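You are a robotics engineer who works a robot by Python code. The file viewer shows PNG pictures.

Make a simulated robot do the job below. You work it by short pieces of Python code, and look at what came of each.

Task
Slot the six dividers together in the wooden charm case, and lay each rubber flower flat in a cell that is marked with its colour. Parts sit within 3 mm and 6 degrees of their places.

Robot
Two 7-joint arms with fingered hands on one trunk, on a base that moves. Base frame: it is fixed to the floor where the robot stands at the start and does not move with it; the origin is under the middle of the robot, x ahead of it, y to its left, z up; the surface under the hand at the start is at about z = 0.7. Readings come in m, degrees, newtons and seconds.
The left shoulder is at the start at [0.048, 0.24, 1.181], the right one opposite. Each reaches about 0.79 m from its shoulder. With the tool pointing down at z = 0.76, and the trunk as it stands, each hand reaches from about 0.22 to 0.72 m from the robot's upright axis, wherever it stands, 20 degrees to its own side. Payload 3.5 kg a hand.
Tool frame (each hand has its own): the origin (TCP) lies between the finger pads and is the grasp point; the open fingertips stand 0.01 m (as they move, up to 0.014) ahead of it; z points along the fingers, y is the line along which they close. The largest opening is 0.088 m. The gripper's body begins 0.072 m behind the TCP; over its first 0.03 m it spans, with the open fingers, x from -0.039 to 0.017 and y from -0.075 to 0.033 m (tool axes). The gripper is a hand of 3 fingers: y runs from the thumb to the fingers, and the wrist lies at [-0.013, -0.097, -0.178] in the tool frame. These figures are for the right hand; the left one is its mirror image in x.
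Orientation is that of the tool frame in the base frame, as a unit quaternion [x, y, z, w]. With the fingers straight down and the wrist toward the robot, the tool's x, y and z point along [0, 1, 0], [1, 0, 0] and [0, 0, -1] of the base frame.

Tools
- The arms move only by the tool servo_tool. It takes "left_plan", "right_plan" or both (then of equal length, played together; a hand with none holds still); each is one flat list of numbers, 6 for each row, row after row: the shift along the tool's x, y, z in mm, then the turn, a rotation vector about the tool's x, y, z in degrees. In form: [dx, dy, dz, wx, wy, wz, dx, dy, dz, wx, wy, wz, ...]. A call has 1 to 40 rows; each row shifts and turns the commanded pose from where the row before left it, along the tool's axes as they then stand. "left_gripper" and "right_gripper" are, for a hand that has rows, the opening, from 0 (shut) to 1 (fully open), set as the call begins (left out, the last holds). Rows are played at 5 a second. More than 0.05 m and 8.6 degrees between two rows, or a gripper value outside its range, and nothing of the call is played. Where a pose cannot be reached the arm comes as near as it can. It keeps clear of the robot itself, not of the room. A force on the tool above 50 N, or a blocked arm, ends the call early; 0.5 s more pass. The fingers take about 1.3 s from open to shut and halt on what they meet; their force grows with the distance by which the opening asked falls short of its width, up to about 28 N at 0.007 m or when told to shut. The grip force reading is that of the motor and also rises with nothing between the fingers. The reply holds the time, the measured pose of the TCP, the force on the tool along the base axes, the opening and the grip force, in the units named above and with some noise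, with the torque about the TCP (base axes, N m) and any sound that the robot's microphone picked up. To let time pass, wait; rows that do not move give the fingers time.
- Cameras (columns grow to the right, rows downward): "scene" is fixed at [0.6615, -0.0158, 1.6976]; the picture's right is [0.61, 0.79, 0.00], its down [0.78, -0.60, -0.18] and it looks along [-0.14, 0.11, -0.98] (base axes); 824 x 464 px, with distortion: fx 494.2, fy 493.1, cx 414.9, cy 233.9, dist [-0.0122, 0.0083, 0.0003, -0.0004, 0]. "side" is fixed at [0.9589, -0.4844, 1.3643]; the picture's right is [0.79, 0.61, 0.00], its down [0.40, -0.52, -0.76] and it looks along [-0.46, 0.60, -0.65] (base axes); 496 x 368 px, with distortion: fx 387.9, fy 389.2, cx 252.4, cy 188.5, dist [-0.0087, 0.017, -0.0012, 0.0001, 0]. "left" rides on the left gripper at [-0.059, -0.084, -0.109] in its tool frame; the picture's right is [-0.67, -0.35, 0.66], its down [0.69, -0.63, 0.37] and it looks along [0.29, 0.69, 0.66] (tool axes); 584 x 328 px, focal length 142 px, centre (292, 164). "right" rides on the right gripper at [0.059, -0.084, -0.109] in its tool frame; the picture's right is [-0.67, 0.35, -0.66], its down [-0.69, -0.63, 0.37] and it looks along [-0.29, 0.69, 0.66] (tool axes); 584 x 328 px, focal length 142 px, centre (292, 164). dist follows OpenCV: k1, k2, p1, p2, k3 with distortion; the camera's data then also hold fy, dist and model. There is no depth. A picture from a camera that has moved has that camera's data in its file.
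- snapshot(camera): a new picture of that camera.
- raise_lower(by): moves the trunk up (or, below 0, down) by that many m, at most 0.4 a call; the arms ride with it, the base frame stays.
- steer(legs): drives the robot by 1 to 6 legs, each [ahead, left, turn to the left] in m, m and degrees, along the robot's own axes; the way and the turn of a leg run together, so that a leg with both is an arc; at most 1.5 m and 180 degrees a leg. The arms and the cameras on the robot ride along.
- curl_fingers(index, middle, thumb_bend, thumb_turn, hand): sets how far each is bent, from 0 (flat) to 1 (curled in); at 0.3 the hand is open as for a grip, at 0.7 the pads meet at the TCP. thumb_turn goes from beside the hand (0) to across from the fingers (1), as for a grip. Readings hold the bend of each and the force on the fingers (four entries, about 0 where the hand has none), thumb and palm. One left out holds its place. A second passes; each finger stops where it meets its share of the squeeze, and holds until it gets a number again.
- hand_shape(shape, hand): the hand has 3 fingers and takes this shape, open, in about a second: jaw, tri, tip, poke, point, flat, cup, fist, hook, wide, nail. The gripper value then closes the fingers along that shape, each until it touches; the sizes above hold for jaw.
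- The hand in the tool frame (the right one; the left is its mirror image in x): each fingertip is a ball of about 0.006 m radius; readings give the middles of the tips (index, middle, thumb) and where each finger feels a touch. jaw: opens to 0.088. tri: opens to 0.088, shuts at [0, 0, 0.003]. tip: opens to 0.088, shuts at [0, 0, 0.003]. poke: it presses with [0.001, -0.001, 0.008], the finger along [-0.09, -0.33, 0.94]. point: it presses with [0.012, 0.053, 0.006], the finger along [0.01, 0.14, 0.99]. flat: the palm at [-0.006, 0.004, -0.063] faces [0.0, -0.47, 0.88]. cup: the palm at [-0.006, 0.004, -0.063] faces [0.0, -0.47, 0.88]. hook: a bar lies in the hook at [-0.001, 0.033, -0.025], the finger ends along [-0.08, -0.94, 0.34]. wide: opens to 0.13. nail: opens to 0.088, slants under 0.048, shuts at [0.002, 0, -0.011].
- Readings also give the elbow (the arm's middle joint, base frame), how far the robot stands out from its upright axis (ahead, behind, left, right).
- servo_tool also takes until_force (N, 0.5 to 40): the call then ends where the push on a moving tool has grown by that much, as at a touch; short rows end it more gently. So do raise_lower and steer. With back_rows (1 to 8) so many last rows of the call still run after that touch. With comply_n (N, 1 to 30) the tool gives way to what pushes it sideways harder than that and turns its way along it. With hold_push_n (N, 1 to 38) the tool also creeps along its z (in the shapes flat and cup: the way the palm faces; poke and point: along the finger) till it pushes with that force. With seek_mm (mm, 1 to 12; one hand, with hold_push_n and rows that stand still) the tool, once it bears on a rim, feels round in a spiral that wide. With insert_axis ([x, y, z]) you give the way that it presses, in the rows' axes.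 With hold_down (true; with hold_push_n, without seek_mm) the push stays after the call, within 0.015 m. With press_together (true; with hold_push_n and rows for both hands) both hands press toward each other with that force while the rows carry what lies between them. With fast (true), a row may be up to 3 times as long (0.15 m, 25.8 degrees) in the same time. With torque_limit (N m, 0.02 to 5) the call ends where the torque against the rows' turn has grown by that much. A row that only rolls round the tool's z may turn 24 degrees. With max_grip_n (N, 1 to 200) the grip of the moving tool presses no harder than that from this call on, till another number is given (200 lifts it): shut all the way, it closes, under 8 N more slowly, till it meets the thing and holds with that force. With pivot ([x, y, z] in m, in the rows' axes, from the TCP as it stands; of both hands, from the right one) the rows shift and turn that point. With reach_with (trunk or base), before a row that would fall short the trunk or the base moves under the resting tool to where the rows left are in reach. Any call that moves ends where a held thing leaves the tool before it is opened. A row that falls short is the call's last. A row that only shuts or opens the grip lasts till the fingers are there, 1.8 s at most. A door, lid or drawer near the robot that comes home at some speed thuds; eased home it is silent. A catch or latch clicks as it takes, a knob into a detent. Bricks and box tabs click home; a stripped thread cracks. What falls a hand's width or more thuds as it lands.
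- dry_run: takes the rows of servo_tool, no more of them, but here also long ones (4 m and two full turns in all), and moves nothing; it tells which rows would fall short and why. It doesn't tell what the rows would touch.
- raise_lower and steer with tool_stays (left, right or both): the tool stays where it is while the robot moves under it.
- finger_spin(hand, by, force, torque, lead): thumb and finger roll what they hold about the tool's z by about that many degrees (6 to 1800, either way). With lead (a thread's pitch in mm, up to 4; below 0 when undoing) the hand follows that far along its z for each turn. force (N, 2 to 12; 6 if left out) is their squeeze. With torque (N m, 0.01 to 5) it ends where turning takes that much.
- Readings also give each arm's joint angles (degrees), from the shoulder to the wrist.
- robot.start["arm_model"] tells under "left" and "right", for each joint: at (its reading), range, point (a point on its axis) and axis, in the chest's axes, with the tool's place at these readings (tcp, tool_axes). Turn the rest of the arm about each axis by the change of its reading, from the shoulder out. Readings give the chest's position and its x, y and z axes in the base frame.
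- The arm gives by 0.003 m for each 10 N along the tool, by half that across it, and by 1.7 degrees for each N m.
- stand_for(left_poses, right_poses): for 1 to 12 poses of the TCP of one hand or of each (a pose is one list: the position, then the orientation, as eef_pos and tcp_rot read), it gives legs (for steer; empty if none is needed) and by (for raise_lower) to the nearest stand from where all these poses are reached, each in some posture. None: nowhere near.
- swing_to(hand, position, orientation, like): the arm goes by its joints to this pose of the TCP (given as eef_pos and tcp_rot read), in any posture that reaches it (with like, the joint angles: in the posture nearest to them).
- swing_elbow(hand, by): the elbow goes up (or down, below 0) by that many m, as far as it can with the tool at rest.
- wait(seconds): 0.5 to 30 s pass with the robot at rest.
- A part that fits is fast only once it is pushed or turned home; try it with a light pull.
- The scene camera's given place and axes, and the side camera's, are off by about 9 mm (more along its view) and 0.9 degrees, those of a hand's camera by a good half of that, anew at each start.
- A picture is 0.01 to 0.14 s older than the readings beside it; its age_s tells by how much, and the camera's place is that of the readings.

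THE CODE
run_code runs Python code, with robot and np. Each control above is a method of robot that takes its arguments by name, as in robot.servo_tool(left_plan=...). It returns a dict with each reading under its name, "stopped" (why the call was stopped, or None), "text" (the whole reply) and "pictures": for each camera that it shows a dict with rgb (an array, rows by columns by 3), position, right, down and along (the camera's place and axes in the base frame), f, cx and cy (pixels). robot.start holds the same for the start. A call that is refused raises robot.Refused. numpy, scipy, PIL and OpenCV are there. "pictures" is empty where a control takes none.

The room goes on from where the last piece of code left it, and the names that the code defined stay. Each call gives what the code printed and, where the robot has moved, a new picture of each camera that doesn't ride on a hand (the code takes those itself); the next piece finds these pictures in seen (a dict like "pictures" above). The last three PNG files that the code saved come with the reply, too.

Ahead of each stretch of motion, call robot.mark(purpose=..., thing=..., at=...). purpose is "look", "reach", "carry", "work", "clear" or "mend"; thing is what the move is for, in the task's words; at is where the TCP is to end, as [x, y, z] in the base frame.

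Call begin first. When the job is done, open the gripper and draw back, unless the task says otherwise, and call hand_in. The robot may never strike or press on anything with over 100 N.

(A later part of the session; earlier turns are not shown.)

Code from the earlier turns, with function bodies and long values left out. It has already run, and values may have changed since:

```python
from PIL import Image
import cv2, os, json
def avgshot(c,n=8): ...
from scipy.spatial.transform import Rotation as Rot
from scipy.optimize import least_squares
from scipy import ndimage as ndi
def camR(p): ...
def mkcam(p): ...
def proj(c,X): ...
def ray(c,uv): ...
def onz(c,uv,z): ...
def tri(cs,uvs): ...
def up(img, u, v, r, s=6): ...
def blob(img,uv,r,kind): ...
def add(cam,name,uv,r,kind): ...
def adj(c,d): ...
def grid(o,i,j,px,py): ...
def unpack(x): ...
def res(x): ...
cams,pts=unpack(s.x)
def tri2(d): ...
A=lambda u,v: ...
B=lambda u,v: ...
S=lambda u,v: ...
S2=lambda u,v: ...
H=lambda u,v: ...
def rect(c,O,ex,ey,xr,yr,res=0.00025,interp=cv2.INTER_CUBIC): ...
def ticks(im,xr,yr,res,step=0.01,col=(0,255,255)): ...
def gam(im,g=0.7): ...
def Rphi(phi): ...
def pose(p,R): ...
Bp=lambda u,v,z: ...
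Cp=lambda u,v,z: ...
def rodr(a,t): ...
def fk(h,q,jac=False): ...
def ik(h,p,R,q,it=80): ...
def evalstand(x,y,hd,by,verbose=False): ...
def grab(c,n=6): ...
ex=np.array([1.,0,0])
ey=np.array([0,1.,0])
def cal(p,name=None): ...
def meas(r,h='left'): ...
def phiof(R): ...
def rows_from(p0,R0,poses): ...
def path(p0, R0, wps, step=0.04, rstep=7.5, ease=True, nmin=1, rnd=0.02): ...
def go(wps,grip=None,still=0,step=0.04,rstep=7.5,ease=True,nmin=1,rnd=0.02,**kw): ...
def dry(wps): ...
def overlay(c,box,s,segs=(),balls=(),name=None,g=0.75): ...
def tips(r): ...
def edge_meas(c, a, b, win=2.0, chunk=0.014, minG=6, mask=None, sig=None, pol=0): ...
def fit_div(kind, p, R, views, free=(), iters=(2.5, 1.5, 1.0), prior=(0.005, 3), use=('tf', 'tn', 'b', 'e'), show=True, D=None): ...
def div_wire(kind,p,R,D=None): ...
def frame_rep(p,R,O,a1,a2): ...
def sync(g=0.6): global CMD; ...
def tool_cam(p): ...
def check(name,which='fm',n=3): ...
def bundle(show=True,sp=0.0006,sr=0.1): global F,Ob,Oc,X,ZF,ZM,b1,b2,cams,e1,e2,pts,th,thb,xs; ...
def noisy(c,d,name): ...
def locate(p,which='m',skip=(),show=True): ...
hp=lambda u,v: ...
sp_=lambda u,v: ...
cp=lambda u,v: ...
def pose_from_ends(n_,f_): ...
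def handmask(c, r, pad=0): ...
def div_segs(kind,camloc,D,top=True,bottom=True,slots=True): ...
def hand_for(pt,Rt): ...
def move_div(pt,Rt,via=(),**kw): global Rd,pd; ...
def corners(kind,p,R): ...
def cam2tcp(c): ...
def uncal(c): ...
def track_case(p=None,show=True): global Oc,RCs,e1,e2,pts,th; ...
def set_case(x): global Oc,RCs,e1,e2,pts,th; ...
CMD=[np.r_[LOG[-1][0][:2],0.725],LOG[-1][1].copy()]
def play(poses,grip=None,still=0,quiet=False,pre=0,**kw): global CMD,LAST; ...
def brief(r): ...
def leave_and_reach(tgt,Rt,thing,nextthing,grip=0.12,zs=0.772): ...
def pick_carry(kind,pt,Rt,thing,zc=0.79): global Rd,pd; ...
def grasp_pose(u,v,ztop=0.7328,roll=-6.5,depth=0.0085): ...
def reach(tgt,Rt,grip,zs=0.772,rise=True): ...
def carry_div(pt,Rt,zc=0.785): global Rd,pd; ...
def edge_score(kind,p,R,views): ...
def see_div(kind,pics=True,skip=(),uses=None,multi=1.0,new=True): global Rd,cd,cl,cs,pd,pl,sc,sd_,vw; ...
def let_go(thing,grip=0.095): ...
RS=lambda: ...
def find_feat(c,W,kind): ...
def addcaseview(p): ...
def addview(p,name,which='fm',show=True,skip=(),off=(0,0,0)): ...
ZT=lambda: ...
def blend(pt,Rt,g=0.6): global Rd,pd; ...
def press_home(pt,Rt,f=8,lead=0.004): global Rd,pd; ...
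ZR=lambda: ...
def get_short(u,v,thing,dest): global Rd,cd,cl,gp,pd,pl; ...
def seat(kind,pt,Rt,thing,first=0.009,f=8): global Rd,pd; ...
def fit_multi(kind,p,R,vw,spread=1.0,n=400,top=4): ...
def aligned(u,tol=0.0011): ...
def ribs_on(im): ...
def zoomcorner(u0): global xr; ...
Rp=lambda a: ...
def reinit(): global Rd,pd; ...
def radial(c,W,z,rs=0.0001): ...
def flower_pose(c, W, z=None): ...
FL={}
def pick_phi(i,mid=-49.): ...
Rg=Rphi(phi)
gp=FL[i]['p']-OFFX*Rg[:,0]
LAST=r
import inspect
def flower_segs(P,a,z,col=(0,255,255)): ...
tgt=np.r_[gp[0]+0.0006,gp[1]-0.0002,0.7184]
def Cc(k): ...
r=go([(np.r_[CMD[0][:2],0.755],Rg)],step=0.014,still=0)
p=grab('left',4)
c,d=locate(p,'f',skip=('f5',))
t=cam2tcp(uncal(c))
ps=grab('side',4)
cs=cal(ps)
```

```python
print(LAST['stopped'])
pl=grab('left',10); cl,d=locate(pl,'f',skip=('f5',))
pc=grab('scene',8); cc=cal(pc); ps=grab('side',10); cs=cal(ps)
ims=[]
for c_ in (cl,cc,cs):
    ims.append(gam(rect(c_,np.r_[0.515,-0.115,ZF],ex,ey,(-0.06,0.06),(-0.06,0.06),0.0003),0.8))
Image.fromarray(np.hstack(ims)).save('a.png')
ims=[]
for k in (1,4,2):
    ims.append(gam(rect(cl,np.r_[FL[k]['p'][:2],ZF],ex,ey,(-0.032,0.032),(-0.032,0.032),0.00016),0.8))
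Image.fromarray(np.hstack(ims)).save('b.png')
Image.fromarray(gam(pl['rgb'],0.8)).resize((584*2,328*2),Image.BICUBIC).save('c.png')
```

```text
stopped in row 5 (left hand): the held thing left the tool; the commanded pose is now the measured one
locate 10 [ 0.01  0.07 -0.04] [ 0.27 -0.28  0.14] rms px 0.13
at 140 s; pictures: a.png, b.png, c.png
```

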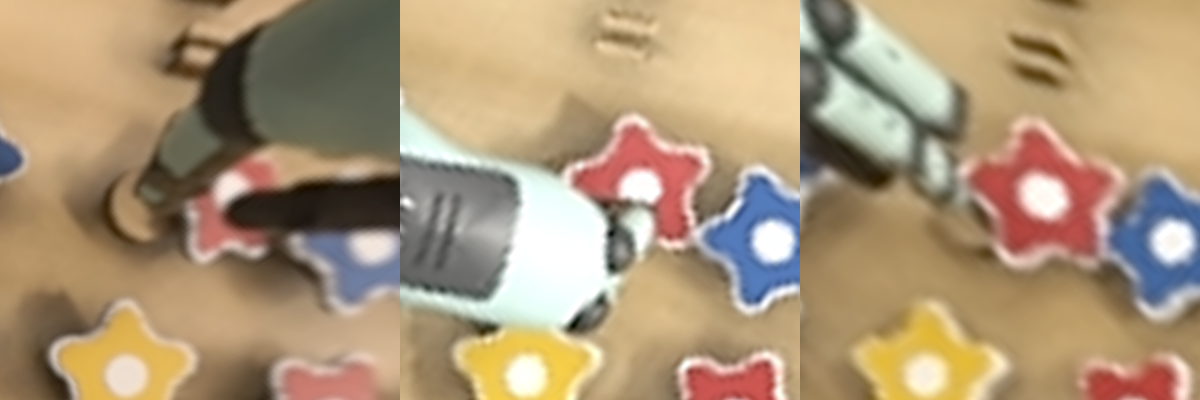

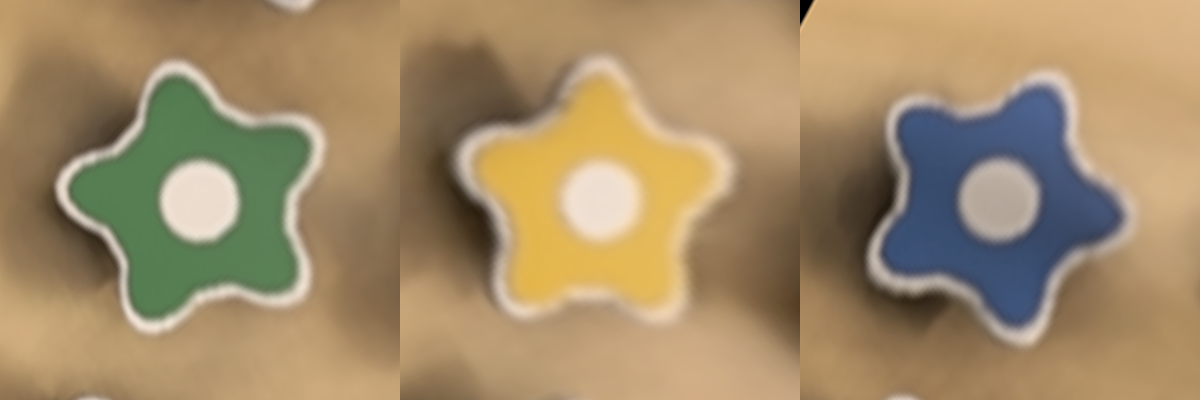

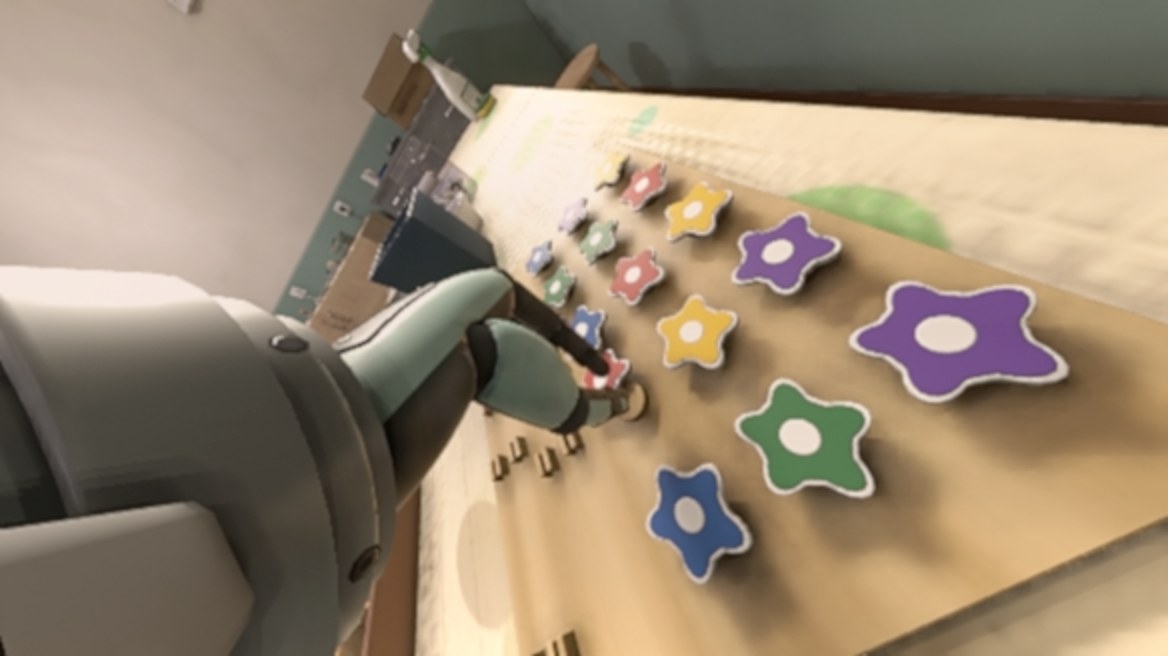

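```python
def samp(c,W):
    uv=proj(c,W.reshape(-1,3)).astype(np.float32)
    n=len(uv); m=int(np.ceil(n/1000))*1000; u=np.zeros((m,2),np.float32); u[:n]=uv; u=u.reshape(-1,1000,2)
    return cv2.remap(c['rgb'].astype(np.float32),u[...,0],u[...,1],cv2.INTER_CUBIC).reshape(-1,3)[:n].reshape(W.shape)
res=[]
for k in (1,2,0):
    f=find_feat(cl,pts['f%d'%k],'f'); P=f[1]
    an=np.radians(np.arange(0,360,2.)); rr=np.arange(0.003,0.028,0.0001)
    W=P+rr[None,:,None]*np.stack([np.cos(an),np.sin(an),0*an],1)[:,None,:]
    I=samp(cl,W).min(2)
    rc=[];rd=[]
    for j in range(len(an)):
        g=I[j]; lo=np.median(g[(rr>.009)&(rr<.012)]); hi=g[rr<.0045].mean()
        i0=np.argmax(g<(lo+hi)/2); rd.append(rr[i0])
        s=np.where(rr>.012)[0]; pk=s[np.argmax(g[s])]; thr=(lo+g[pk])/2; i1=s[0]+np.argmax(g[s]>thr); rc.append(rr[i1])
    rc=np.array(rc); a0=np.angle((rc*np.exp(5j*an)).sum())/5
    co=[rc.mean()]+[2*(rc*np.cos(5*m*(an-a0))).mean() for m in (1,2,3)]
    print(k,np.degrees(a0)%72,FL[k]['a'],np.round(np.array(co)*1e3,2),'disc',np.mean(rd)*1e3,(P-pts['f%d'%k])*1e3)
    res.append(co)
CO=np.mean(res[:2],0)
```

```text
1 29.779282273136758 29.837916882172333 [17.    3.39  0.52 -0.17] disc 6.3738888888888825 [-0.0957 -0.1013  0.    ]
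2 64.74216140326286 63.9853480750355 [16.69  3.32  0.56 -0.13] disc 6.669999999999994 [-0.1849  0.178   0.    ]
0 35.7090506972798 35.56207941140085 [17.07  3.37  0.5  -0.19] disc 6.431111111111105 [0.0201 0.0496 0.    ]
at 140 s; pictures: none, as the robot has not moved
```

```python
CO=np.array([0.0170,0.00337,0.00052,-0.00017]); RD=0.0064
def rcol(t): return CO[0]+CO[1]*np.cos(5*t)+CO[2]*np.cos(10*t)+CO[3]*np.cos(15*t)
TT=np.radians(np.arange(0,360,4.)); T2=np.radians(np.arange(0,360,12.))
def _cont():
    P=np.c_[rcol(TT)*np.cos(TT),rcol(TT)*np.sin(TT)]; e=1e-4
    D=np.c_[rcol(TT+e)*np.cos(TT+e),rcol(TT+e)*np.sin(TT+e)]-P; D/=np.linalg.norm(D,axis=1)[:,None]
    N=np.c_[D[:,1],-D[:,0]]
    P2=RD*np.c_[np.cos(T2),np.sin(T2)]; N2=-P2/RD
    return np.c_[np.vstack([P,P2]),np.zeros(len(P)+len(P2))],np.c_[np.vstack([N,N2]),np.zeros(len(P)+len(P2))]
FP,FN=_cont()
def Rfl(a,tx=0,ty=0): return Rot.from_rotvec(np.radians([tx,ty,0])).as_matrix()@Rot.from_rotvec([0,0,np.radians(a)]).as_matrix()
def chroma(I): return I/(I.sum(-1,keepdims=True)+6)
def fl_edges(c,P,R,srch,fgc=None):
    W=P+FP@R.T; N=FN@R.T; s=np.arange(-srch-.0015,srch+.0015,0.0001)
    I=samp(c,W[:,None,:]+s[None,:,None]*N[:,None,:])
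    inn=samp(c,P+(0.0105*np.c_[np.cos(TT),np.sin(TT),0*TT])@R.T)
    ch=chroma(inn); sat=np.linalg.norm(ch-1/3,axis=1)
    if fgc is None: fgc=np.median(ch[sat>=np.percentile(sat,50)],0)
    g=ndi.gaussian_filter1d(I.min(2),2,axis=1); dg=np.gradient(g,axis=1)
    out=[]
    pxmm=np.linalg.norm(P-c['t'])/c.get('f',c.get('fx',300))
    off=int(max(0.0012,pxmm*.8)/0.0001)
    for j in range(len(W)):
        ok=np.abs(s)<=srch; i=np.argmax(np.where(ok,dg[j],-9))
        i0=max(i-off,0); i1=min(i+off,len(s)-1)
        if np.linalg.norm(chroma(I[j,i0])-fgc)>0.07: continue
        pk=g[j,i:i1+1].max()
        if pk-g[j,i0]<35 or not ok[i-1] or not ok[i+1]: continue
        out.append((j,proj(c,W[j]+s[i]*N[j])[0]))
    return out,fgc
def fl_fit(cams,P,R,free=(0,1,2,3,4,5),its=(0.004,0.003,0.002,0.0015),prior=(0.02,0.02,0.02,40,40,40),show=True):
    P0=P.copy(); R0=R.copy(); x=np.zeros(6); free=list(free)
    def pose(x): return P0+x[:3],Rot.from_rotvec(np.radians(x[3:])).as_matrix()@R0
    for sr in its:
        P,R=pose(x); ob=[]
        for c in cams:
            e,_=fl_edges(c,P,R,sr)
            if e: ob.append((c,np.array([j for j,_ in e]),np.array([q for _,q in e])))
        def rs(y):
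            z=x.copy(); z[free]=y; P,R=pose(z); o=[]
            for c,j,q in ob:
                W=P+FP[j]@R.T; T=np.cross([0,0,1],FN[j])@R.T
                u=proj(c,W); t=proj(c,W+1e-4*T)-u; t/=np.linalg.norm(t,axis=1)[:,None]
                o.append(((u-q)[:,0]*t[:,1]-(u-q)[:,1]*t[:,0])/0.25)
            return np.concatenate(o+[(z/np.array(prior))[free]])
        so=least_squares(rs,x[free],loss='soft_l1',x_scale=np.array([.001]*3+[2]*3)[free]); x[free]=so.x
    P,R=pose(x)
    if show: print('n',[len(o[1]) for o in ob],'P',P,'a %.1f'%(np.degrees(np.arctan2(R[1,0],R[0,0]))%72),'normal',np.round(R[:,2],3),'tilt %.1f'%np.degrees(np.arccos(R[2,2])),'rms %.2f'%(np.sqrt(np.mean(so.fun**2))*.25))
    return P,R
def fl_segs(P,R,col=(0,255,255),h=0):
    W=P+FP[:len(TT)]@R.T; s=[(W[j],W[(j+1)%len(W)],col) for j in range(len(W))]
    W=P+FP[len(TT):]@R.T; s+=[(W[j],W[(j+1)%len(W)],col) for j in range(len(W))]
    return s
def view(c,P,half,size=400,segs=(),balls=(),g=.8):
    u=proj(c,P)[0]; n=int(max(8,half/np.linalg.norm(P-c['t'])*c.get('f',c.get('fx',300))))
    x0=int(u[0])-n;y0=int(u[1])-n
    im=overlay(c,(x0,y0,x0+2*n,y0+2*n),size/(2*n),segs,balls,g=g); return cv2.resize(im,(size,size))
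print(cl.keys())
for k in (4,7,8):
    fl_fit([cl,cc,cs],pts['f%d'%k],Rfl(FL[k]['a']))
Pd,Rd=fl_fit([cl,cc,cs],np.array([0.5268,-0.1112,0.7142]),Rfl(22,0,18))
Image.fromarray(np.hstack([view(c_,Pd,0.04,400,fl_segs(Pd,Rd)) for c_ in (cl,cc,cs)])).save('a.png')
```

```text
dict_keys(['R', 't', 'f', 'fy', 'cx', 'cy', 'dist', 'rgb'])
n [79, 90, 38] P [ 0.4924 -0.1677  0.7162] a 16.7 normal [ 0.036 -0.045  0.998] tilt 3.3 rms 0.35
n [67, 106, 36] P [ 0.5552 -0.1812  0.7173] a 59.4 normal [-0.048 -0.007  0.999] tilt 2.8 rms 0.25
n [5, 115, 48] P [ 0.5667 -0.1273  0.7164] a 33.4 normal [-0.093  0.017  0.996] tilt 5.4 rms 0.20
n [27, 70, 44] P [ 0.526  -0.1123  0.7142] a 26.3 normal [0.286 0.008 0.958] tilt 16.6 rms 0.27
at 140 s; pictures: a.png
```

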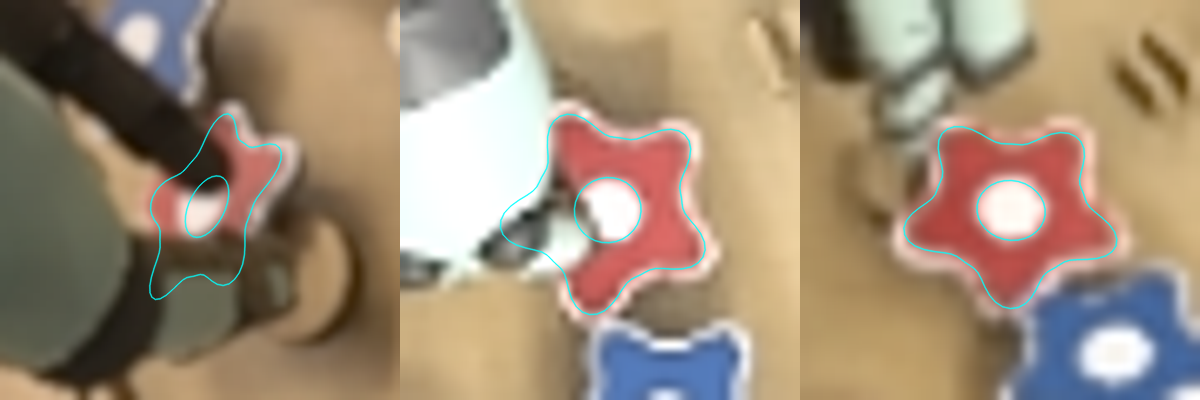

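```python
ims=[]
for z in (0.7145,0.713,0.7115):
    im=gam(rect(cl,np.r_[FL[5]['p'][:2],z],ex,ey,(-0.024,0.024),(-0.024,0.024),0.00012),0.8).copy()
    cv2.circle(im,(200,200),100,(0,255,255),1); ims.append(im)
Image.fromarray(np.hstack(ims)).save('a.png')
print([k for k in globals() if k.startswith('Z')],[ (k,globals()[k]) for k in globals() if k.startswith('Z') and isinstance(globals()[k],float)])
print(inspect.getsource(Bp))
def outl(P,a):
    t=np.radians(np.arange(0,360,3.)); r=rcol(t)+0.0017; return np.array(P[:2])+r[:,None]*np.c_[np.cos(t+np.radians(a)),np.sin(t+np.radians(a))]
def jaw_pose(i,pet):
    ph=pet-2.4; R=Rphi(ph); return ph,R,FL[i]['p'][:2]-(R@np.array([0.001,-0.0013,0]))[:2]
def clear(i,pet,left,w=0.029):
    ph,R,g=jaw_pose(i,pet); o={}
    for j in left:
        if j==i: continue
        Q=outl(Pd,26.3) if j==5 else outl(FL[j]['p'],FL[j]['a'])
        for nm,(x,y,rad) in dict(I=(-.005,w,.0065),M=(.009,w,.0065),T=(0,-w,.008)).items():
            c_=g+(R@np.array([x,y,0]))[:2]; d=np.linalg.norm(Q-c_,axis=1).min()-rad
            if d<0.004: o[(j,nm)]=round(d*1e3,1)
    return o
for i in range(15):
    if i==5: continue
    for k in (-1,-2):
        pet=FL[i]['a']+72*k
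        if -115<pet<0: print(i,FL[i]['col'],round(pet,1),clear(i,pet,range(15)))
```

```text
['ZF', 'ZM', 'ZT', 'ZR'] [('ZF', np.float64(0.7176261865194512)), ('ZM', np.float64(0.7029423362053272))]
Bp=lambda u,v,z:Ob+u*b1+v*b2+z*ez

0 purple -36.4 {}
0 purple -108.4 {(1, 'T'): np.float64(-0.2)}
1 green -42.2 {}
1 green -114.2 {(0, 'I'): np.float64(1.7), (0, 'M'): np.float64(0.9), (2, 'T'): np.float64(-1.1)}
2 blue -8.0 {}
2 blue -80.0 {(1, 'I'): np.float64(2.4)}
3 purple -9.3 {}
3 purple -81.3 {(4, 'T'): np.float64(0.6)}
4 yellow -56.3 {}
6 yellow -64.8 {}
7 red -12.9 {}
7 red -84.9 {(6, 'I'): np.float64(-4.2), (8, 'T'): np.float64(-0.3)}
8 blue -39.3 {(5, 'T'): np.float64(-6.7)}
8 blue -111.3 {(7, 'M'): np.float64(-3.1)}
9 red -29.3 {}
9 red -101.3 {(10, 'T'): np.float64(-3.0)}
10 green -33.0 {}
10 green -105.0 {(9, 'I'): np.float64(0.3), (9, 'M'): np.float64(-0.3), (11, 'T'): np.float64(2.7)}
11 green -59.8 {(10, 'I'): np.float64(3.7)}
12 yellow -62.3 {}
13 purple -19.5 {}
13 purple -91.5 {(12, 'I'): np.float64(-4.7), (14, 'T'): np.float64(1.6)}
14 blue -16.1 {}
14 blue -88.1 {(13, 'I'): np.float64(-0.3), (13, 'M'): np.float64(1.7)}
at 140 s; pictures: a.png
```

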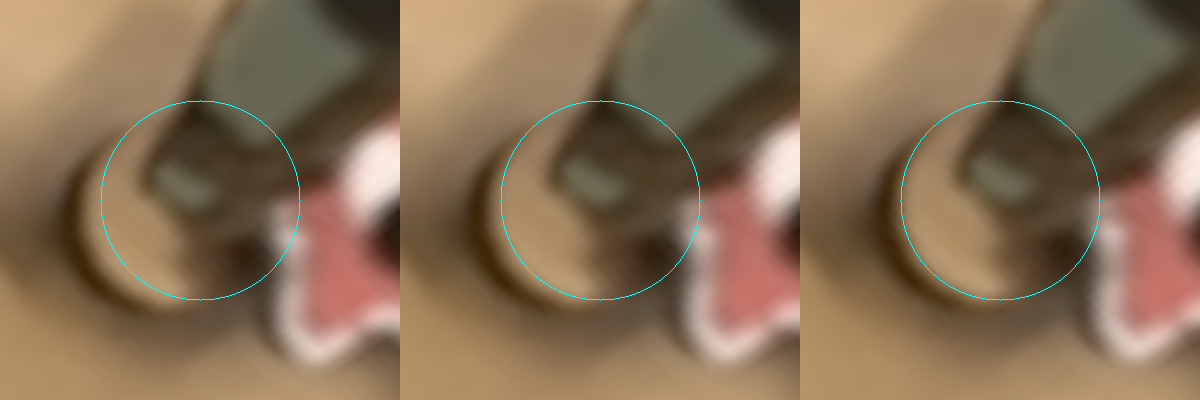

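```python
import types
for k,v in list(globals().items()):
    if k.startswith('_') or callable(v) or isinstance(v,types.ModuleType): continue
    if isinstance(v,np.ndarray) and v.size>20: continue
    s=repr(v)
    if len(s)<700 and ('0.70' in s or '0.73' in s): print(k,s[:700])
Image.fromarray(np.hstack([view(cl,np.r_[FL[5]['p'][:2],0.71],0.03,600,g=0.55),view(cs,np.r_[FL[5]['p'][:2],0.71],0.03,600,g=0.7)])).save('a.png')
```

```text
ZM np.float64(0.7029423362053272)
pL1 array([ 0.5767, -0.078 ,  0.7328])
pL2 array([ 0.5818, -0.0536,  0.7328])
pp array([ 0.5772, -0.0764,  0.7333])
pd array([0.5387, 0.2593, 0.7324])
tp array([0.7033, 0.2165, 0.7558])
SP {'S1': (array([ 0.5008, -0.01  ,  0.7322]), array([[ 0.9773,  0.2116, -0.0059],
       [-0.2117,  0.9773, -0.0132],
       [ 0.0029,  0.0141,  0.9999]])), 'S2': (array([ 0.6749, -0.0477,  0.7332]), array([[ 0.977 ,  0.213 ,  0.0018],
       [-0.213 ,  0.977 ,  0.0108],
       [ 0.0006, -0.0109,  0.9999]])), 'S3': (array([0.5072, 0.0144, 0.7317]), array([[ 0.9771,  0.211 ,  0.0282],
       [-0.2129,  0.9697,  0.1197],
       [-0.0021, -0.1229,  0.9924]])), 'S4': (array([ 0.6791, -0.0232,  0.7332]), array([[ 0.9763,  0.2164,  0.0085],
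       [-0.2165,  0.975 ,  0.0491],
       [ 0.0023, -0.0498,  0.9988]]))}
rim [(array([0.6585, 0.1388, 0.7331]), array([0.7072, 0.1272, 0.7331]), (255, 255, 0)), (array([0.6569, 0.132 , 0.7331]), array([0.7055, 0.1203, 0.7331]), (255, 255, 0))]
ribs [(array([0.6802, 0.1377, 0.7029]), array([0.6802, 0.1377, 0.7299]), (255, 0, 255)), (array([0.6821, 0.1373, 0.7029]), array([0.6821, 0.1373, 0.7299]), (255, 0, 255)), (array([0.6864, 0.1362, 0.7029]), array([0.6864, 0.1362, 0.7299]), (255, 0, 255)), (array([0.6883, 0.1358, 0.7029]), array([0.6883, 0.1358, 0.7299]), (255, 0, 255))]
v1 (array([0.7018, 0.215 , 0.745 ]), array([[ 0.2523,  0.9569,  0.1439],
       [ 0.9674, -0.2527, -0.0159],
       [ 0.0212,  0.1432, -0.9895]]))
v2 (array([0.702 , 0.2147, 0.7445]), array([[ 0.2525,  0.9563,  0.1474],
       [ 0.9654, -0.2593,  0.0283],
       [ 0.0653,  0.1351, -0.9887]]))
at 140 s; pictures: a.png
```

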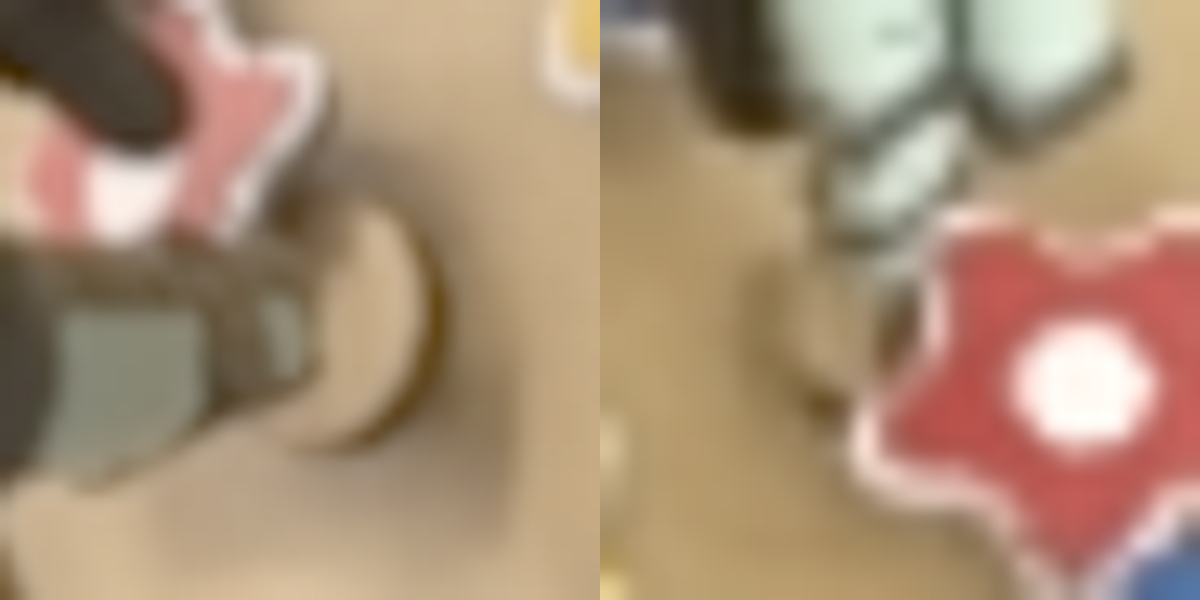

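```python
t=cam2tcp(uncal(cl)); CMD=[t[0].copy(),Rphi(-14.2)]
pts.pop('f5',None)
i=4; pet=FL[i]['a']-72; phi,Rg,g=jaw_pose(i,pet); hov=np.r_[g,0.738]
robot.mark(purpose='reach',thing='yellow flower',at=list(map(float,np.r_[g,0.7145])))
r=robot.hand_shape(shape='jaw',hand='left'); LAST=r
r=go([(np.r_[g,0.746],Rg),(hov,Rg)],grip=0.535,step=0.03,rnd=0.008,max_grip_n=200)
print(r['left_fingertips'])
p=grab('left',4); c,d=locate(p,'f')
t=cam2tcp(uncal(c)); print(t[0]-CMD[0], phiof(t[1])-phi, meas(LAST)[0]-CMD[0])
def tipsw(r,P,R): return [(P+R@np.array(t),0.006) for t in r['left_fingertips']]
Image.fromarray(np.hstack([view(c,pts['f%d'%i],0.06,600,balls=tipsw(r,*t)),view(c,pts['f%d'%i],0.06,600,balls=tipsw(r,np.r_[g,0.7145],Rg))])).save('a.png')
```

```text
t 143.4 stop  | p [ 0.495  -0.1708  0.7377] phi -58.68 m-c [ 2.5 -1.6 -0.3] [0.08 0.14 0.03] | F [-0.3, 0.2, 1.2] w 0.047 g 0.0 ff [0.0, 0.0, 0.1, 0.0, 0.1, 0.0] elbz 0.8395
[[-0.0046, 0.0297, 0.0046], [0.0091, 0.0303, 0.0025], [0.0001, -0.0297, 0.0033]]
locate 7 [ 0.02 -0.08  0.06] [-1.33  0.42  0.16] rms px 0.17
[ 0.0009 -0.0006  0.0007] 0.17564037601715654 [ 0.0025 -0.0016 -0.0003]
at 143 s; pictures: scene, side, a.png
```

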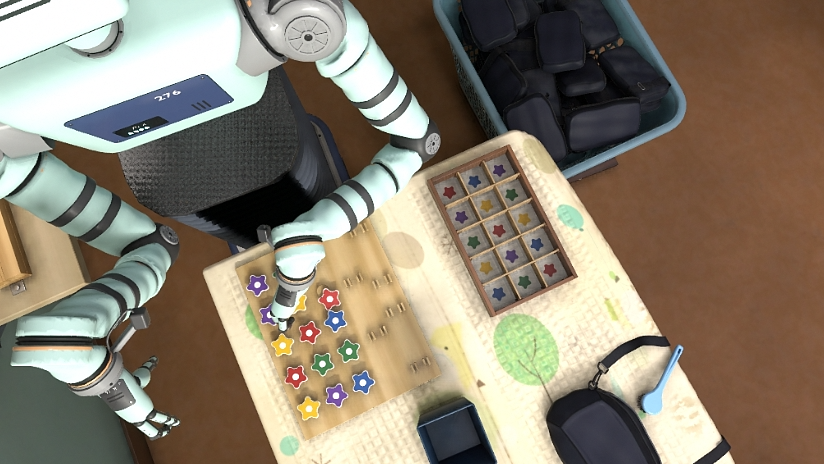

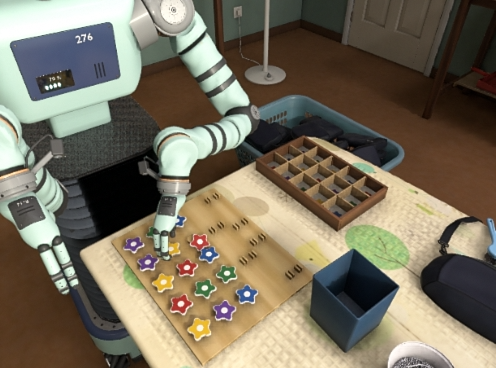

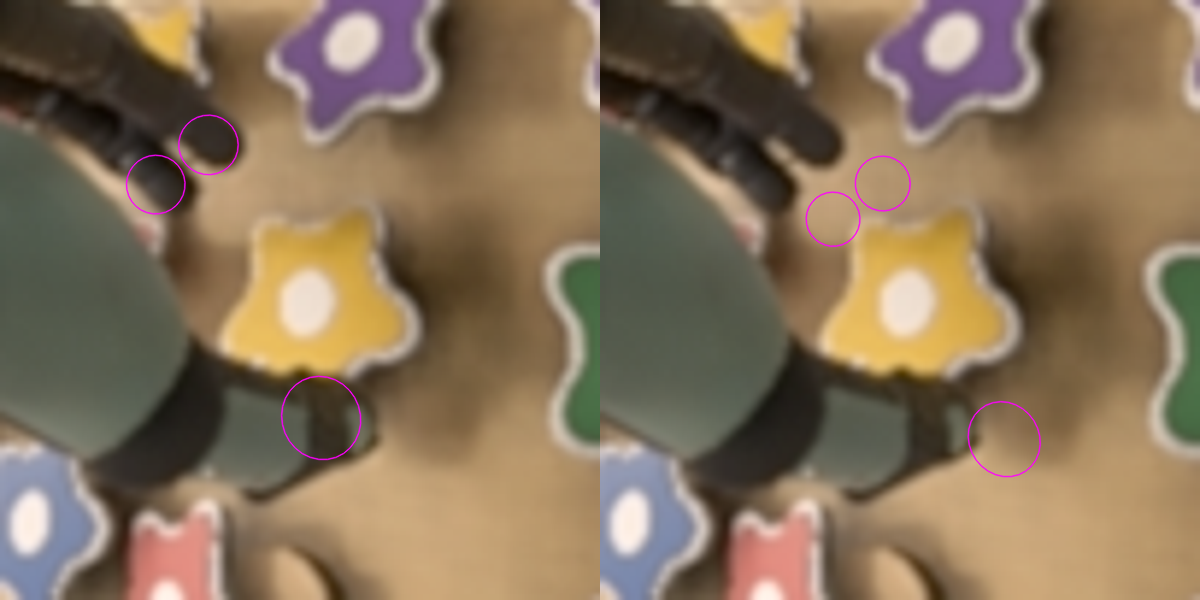

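```python
CMD[0]=CMD[0]+0.7*(t[0]-CMD[0])
r=go([(np.r_[g,0.7150],Rg)],step=0.01,ease=False,still=1,until_force=3)
print(r['left_fingertips'])
p=grab('left',4); c,d=locate(p,'f',skip=('f%d'%i,))
t=cam2tcp(uncal(c)); print(t[0]-CMD[0], phiof(t[1])-phi, meas(LAST)[0]-CMD[0])
ps=grab('side',4); cs=cal(ps)
Image.fromarray(np.hstack([view(c,pts['f%d'%i],0.045,600,balls=tipsw(r,*t)),view(cs,pts['f%d'%i],0.045,600)])).save('a.png')
```

```text
t 145.1 stop stopped in row 4 (left hand): the force on the tool changed by as much as was asked; the c | p [ 0.4954 -0.1682  0.7185] phi -58.68 m-c [ 2.8  1.1 -0.1] [0.11 0.03 0.03] | F [0.0, 0.1, -0.2] w 0.047 g 0.0 ff [0.0, 0.1, 0.0, 0.0, 0.0, 0.0] elbz 0.8384
[[-0.0046, 0.0297, 0.0046], [0.0095, 0.0288, 0.0032], [0.0001, -0.0297, 0.0033]]
locate 6 [ 0.05 -0.03  0.05] [-1.9   0.42 -0.42] rms px 0.25
[0.0004 0.0013 0.0001] 0.2445143129059275 [ 0.0028  0.0011 -0.0001]
at 145 s; pictures: scene, side, a.png
```

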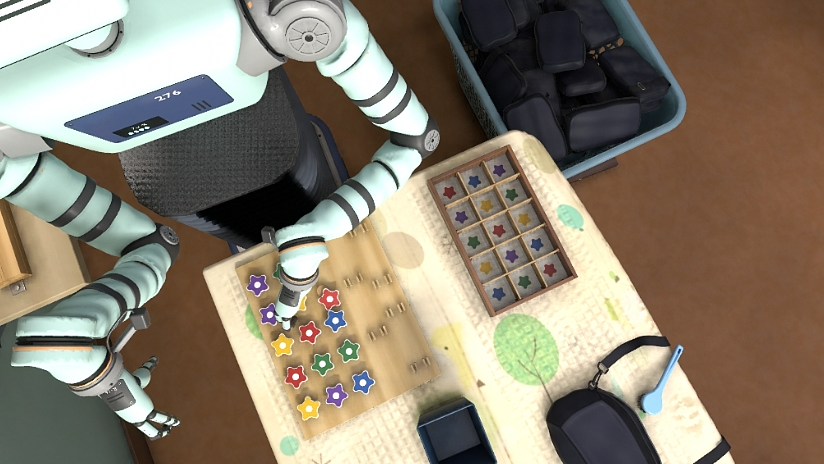

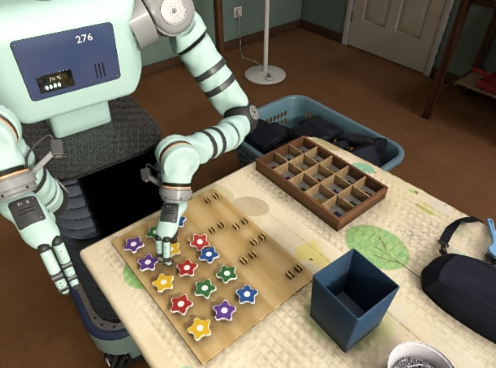

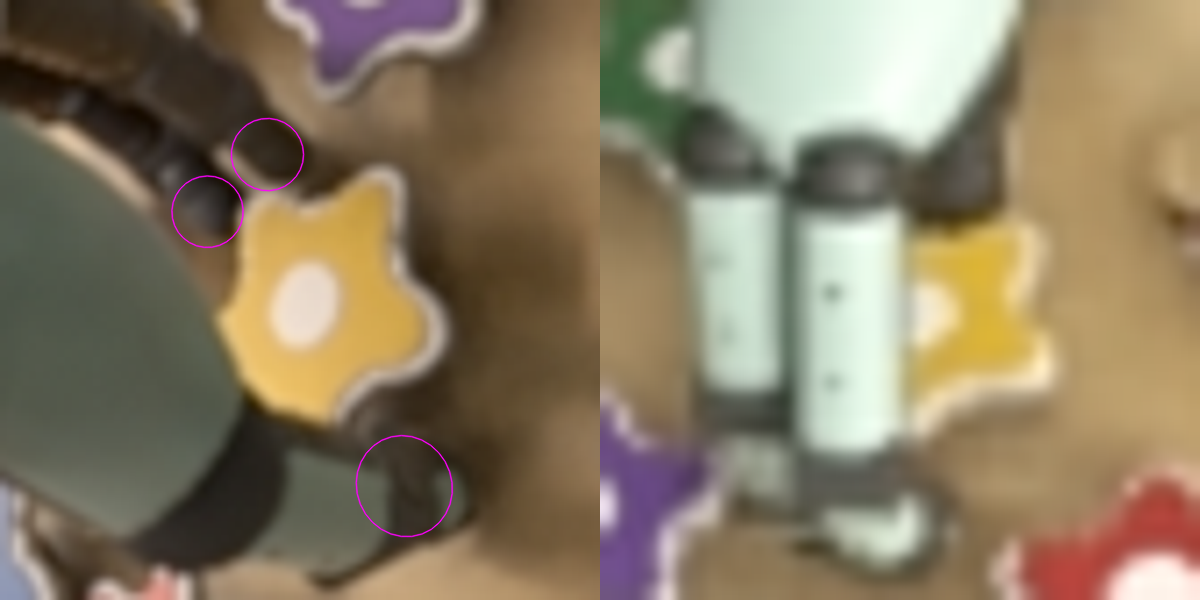

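```python
print(LAST['text'][:1400])
p=grab('left',8); c,d=locate(p,'f',skip=('f%d'%i,)); pc=grab('scene',4); cc=cal(pc); ps=grab('side',8); cs=cal(ps)
P_,R_=fl_fit([c,cs,cc],pts['f4'],Rfl(FL[4]['a']))
for k in (3,1,0): fl_fit([c,cs,cc],pts['f%d'%k],Rfl(FL[k]['a']))
Image.fromarray(np.hstack([view(c,pts['f%d'%i],0.04,600,g=0.45),view(cc,pts['f%d'%i],0.05,600,balls=tipsw(r,*t))])).save('a.png')
```

```text
time: 145.1
left_eef_pos: [0.4954, -0.1682, 0.7185]
left_tcp_rot: [0.963, 0.27, 0.0, -0.001]
left_ft_force: [0.0, 0.1, -0.2]
left_torque: [0.01, 0.01, -0.01]
left_width: 0.047
left_grip_force: 0.0
left_shape: jaw
left_bend: [0.48, 0.49, 0.49, 1.0]
left_finger forces: [0.0, 0.1, 0.0, 0.0, 0.0, 0.0]
left_fingertips: [[-0.0046, 0.0297, 0.0046], [0.0095, 0.0288, 0.0032], [0.0001, -0.0297, 0.0033]]
left_joint angles: [31.3, 28.7, -46.9, 119.1, 45.9, -86.4, 47.9]
left_elbow: [0.39, 0.1964, 0.8384]
right_eef_pos: [0.5149, -0.3758, 0.9047]
right_tcp_rot: [0.797, 0.603, -0.007, -0.009]
right_ft_force: [-0.5, -0.1, 0.1]
right_torque: [-0.02, -0.02, -0.01]
right_width: 0.0879
right_grip_force: 0.1
right_shape: jaw
right_bend: [0.3, 0.3, 0.3, 0.97]
right_finger forces: [0.1, 0.1, 0.1, 0.0, 0.1, 0.1]
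right_fingertips: [[0.0049, 0.049, 0.0009], [-0.0089, 0.0501, 0.0034], [0.0003, -0.0498, 0.0001]]
right_joint angles: [41.4, -12.5, 7.8, 129.6, 55.1, -163.7, 65.7]
right_elbow: [0.2832, -0.2983, 0.843]
left joints allow a turn about the tool's z of: [280.0, -60.0]
trunk travel left (down, up): [-0.177, 0.278]
robot x, y, heading: [0.1011, -0.0848, -16.0]
stands out: [0.542, 0.255, 0.421, 0.313]
chest position: [0.1338, -0.0945, 1.0968]
chest axes: [[0.9415, -0.2667, -0.2058], [0.2725, 0.9622, -0.0004], [0.1981, -0.0557, 0.9786]]
stopped in row 4 (left hand): the force on the tool changed by as 
locate 6 [ 0.05 -0.03  0.05] [-1.9   0.42 -0.42] rms px 0.25
n [35, 28, 13] P [ 0.493  -0.1678  0.717 ] a 16.1 normal [-0.111 -0.059  0.992] tilt 7.2 rms 0.33
n [84, 76, 96] P [ 0.4808 -0.2213  0.717 ] a 62.1 normal [-0.009 -0.032  0.999] tilt 1.9 rms 0.27
n [120, 30, 23] P [ 0.4297 -0.1539  0.7168] a 29.8 normal [-0.006  0.008  1.   ] tilt 0.6 rms 0.31
n [118, 75, 119] P [ 0.4182 -0.2078  0.7168] a 35.7 normal [-0.007 -0.008  1.   ] tilt 0.6 rms 0.27
at 145 s; pictures: a.png
```

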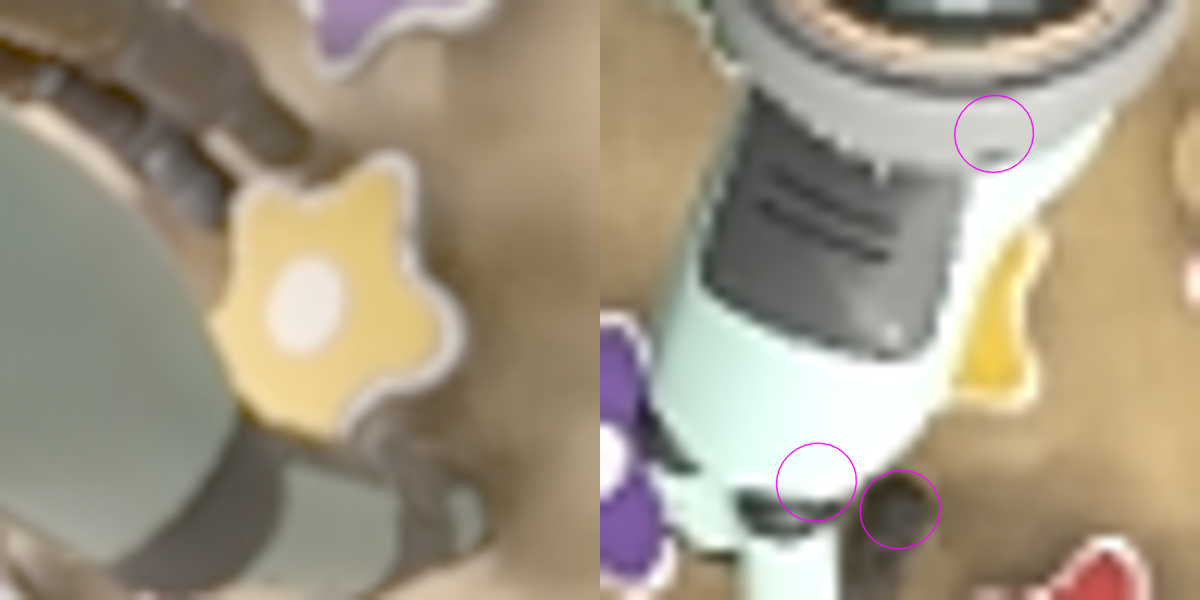

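```python
t=cam2tcp(uncal(c)); CMD[0]=t[0].copy()
def touch(r): print('tips',r['left_fingertips'],[l for l in r['text'].split('\n') if 'touch' in l])
r=play([],grip=0.0,still=2); touch(r)
p=grab('left',6); c,d=locate(p,'f',skip=('f%d'%i,)); t=cam2tcp(uncal(c))
P_,R_=fl_fit([c],pts['f4'],Rfl(FL[4]['a']),prior=(.02,.02,.001,4,4,40))
print('in hand',t[1].T@(P_-t[0]))
Image.fromarray(np.hstack([view(c,pts['f%d'%i],0.04,600,g=0.5),view(c,pts['f%d'%i],0.04,600,fl_segs(P_,R_),balls=tipsw(r,*t))])).save('a.png')
```

```text
t 146.4 stop  | p [ 0.4934 -0.1692  0.7195] phi -58.68 m-c [ 0.4 -1.2  0.9] [-0.14  0.08  0.03] | F [-0.3, -0.3, 4.8] w 0.0239 g 26.8 ff [12.8, 5.7, 0.0, 0.0, 21.7, 0.0] elbz 0.8378
tips [[-0.0057, 0.0128, 0.0007], [0.0095, 0.0155, 0.001], [-0.0008, -0.0089, 0.0002]] ['left_touch: [[-0.0022, 0.0133, 0.0067], [0.0062, 0.013, 0.0058], [0.0023, -0.0103, 0.0066]]']
locate 4 [ 0.05 -0.01 -0.21] [-4.54  3.58  0.15] rms px 0.19
n [13] P [ 0.4948 -0.1646  0.719 ] a 20.0 normal [-0.024  0.171  0.985] tilt 9.9 rms 0.36
in hand [0.006  0.0014 0.0013]
at 146 s; pictures: scene, side, a.png
```

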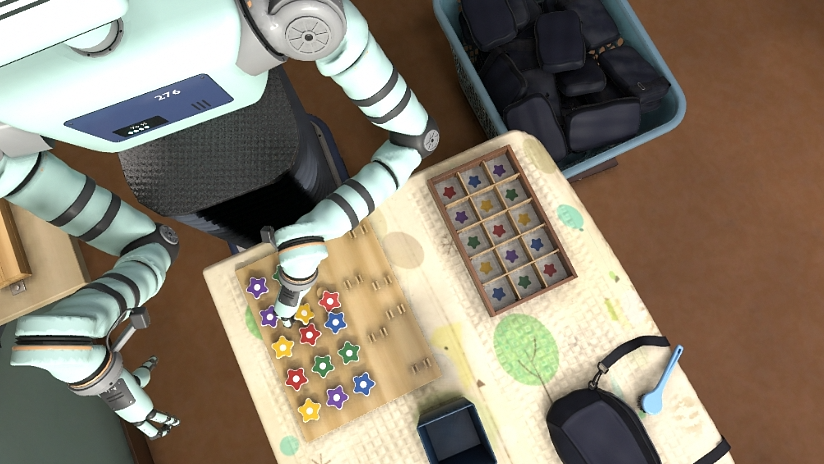

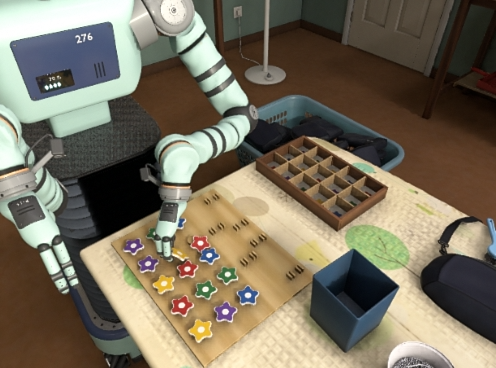

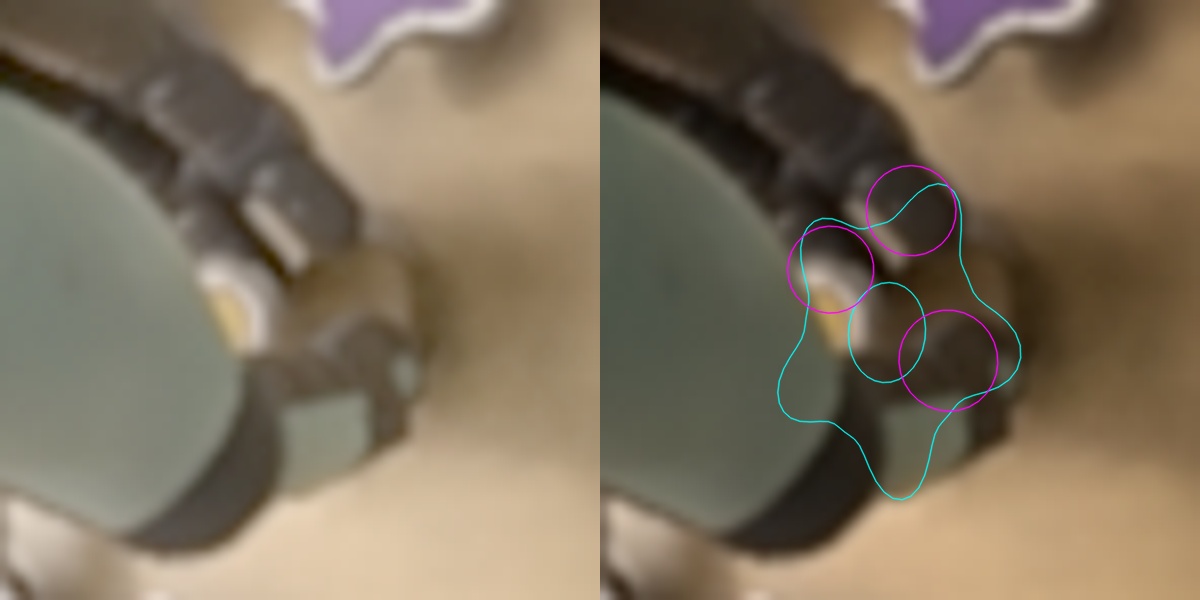

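```python
pc=grab('scene',6); cc=cal(pc); ps=grab('side',8); cs=cal(ps)
Image.fromarray(np.hstack([view(cc,pts['f4'],0.1,600),view(cs,pts['f4'],0.08,600)])).save('a.png')
_=check('scene','f')
for k in range(15):
    if k in (4,5): continue
    f=find_feat(cc,pts['f%d'%k]+np.array([0.003,-0.002,0]),'f')
    if f is not None: print(k,np.round((f[1]-pts['f%d'%k])*1e3,1))
Image.fromarray(gam(p['rgb'],0.8)).resize((584*2,328*2),Image.BICUBIC).save('c.png')
```

```text
scene f 11 [ 3.43 -1.6 ] [0.33 0.56]
0 [ 3.6 -3.1  0. ]
3 [ 3.4 -2.3  0. ]
6 [ 3.6 -1.9  0. ]
7 [ 3.4 -1.8  0. ]
8 [ 2.7 -1.7  0. ]
9 [ 3.6 -1.4  0. ]
10 [ 3.4 -1.6  0. ]
11 [ 2.8 -1.5  0. ]
12 [ 3.7 -1.2  0. ]
13 [ 3.4 -1.1  0. ]
14 [ 3.  -1.2  0. ]
at 146 s; pictures: a.png, c.png
```

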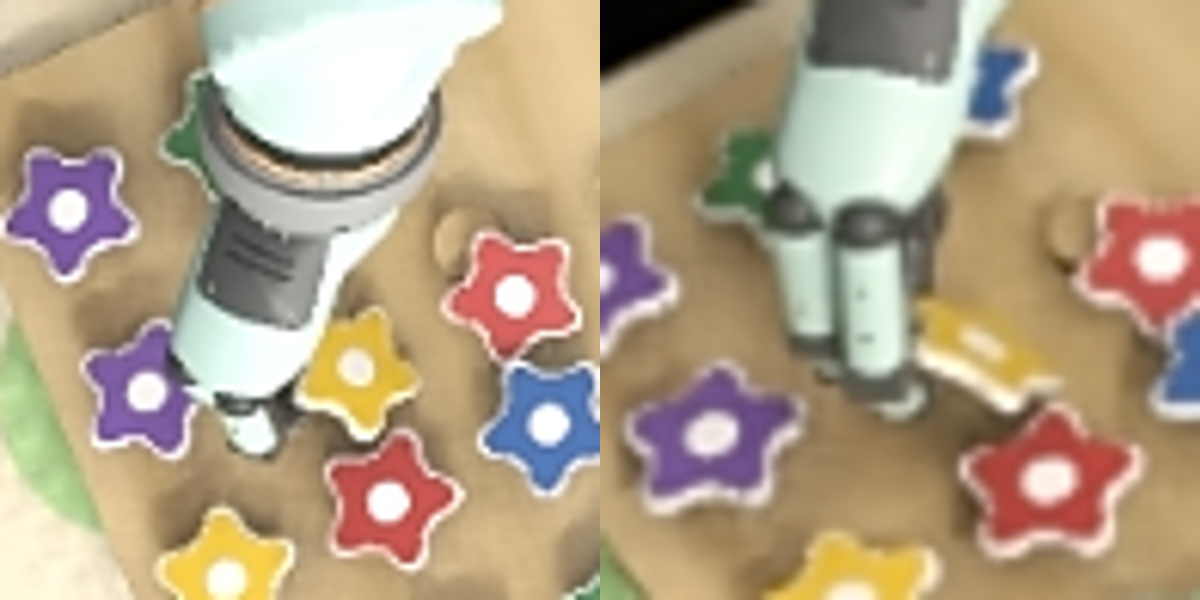

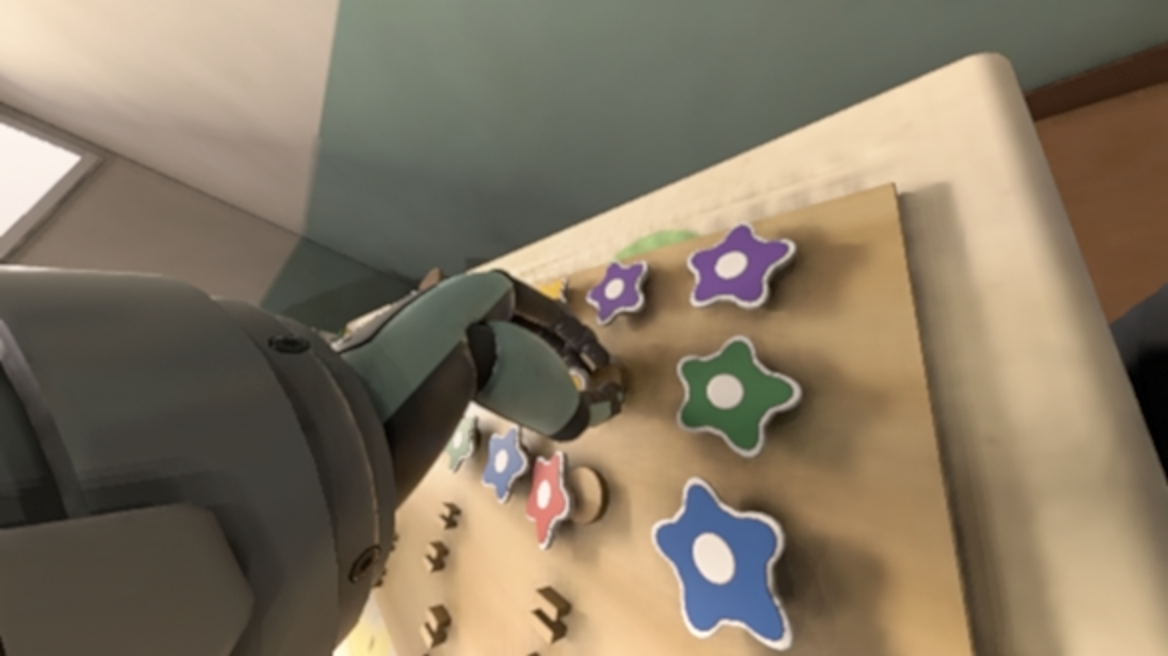

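```python
r_=robot.snapshot(camera='left'); print(r_['text'][:900])
print(LAST['text'][:800])
pl=grab('left',12); Image.fromarray(gam(pl['rgb'],0.5)).crop((220,120,340,230)).resize((1200,1100),Image.BICUBIC).save('a.png')
pr=grab('right',8); Image.fromarray(gam(pr['rgb'],0.8)).resize((584*2,328*2),Image.BICUBIC).save('b.png')
print(robot.start.keys())
```

```text
taken
time: 146.4
left_eef_pos: [0.4934, -0.1692, 0.7195]
left_tcp_rot: [0.963, 0.27, -0.001, 0.001]
left_ft_force: [-0.3, -0.3, 4.8]
left_mean force: [-0.08, -0.34, 1.43]
left_torque: [0.0, -0.02, 0.01]
left_width: 0.0239
left_grip_force: 26.8
left_shape: jaw
left_bend: [0.65, 0.63, 0.61, 1.0]
left_finger forces: [12.8, 5.7, 0.0, 0.0, 21.7, 0.0]
left_fingertips: [[-0.0057, 0.0128, 0.0007], [0.0095, 0.0155, 0.001], [-0.0008, -0.0089, 0.0002]]
left_touch: [[-0.0022, 0.0133, 0.0067], [0.0062, 0.013, 0.0058], [0.0023, -0.0103, 0.0066]]
left_joint angles: [31.4, 28.6, -46.9, 119.1, 46.0, -86.5, 48.0]
left_elbow: [0.3931, 0.194, 0.8378]
right_eef_pos: [0.5142, -0.3756, 0.9051]
right_tcp_rot: [0.798, 0.603, -0.006, -0.009]
right_ft_force: [-0.1, 0.4, 0.2]
right_mean force: [-0.05, -0.11, 0.13]
right_t
dict_keys(['stopped', 'text', 'time', 'left_eef_pos', 'left_tcp_rot', 'left_ft_force', 'left_torque', 'left_width', 'left_grip_force', 'left_shape', 'left_bend', 'left_finger forces', 'left_fingertips', 'left_joint angles', 'left_elbow', 'right_eef_pos', 'right_tcp_rot', 'right_ft_force', 'right_torque', 'right_width', 'right_grip_force', 'right_shape', 'right_bend', 'right_finger forces', 'right_fingertips', 'right_joint angles', 'right_elbow', 'trunk travel left (down, up)', 'robot x, y, heading', 'stands out', 'chest position', 'chest axes', 'pictures', 'arm_model'])
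at 146 s; pictures: a.png, b.png
```

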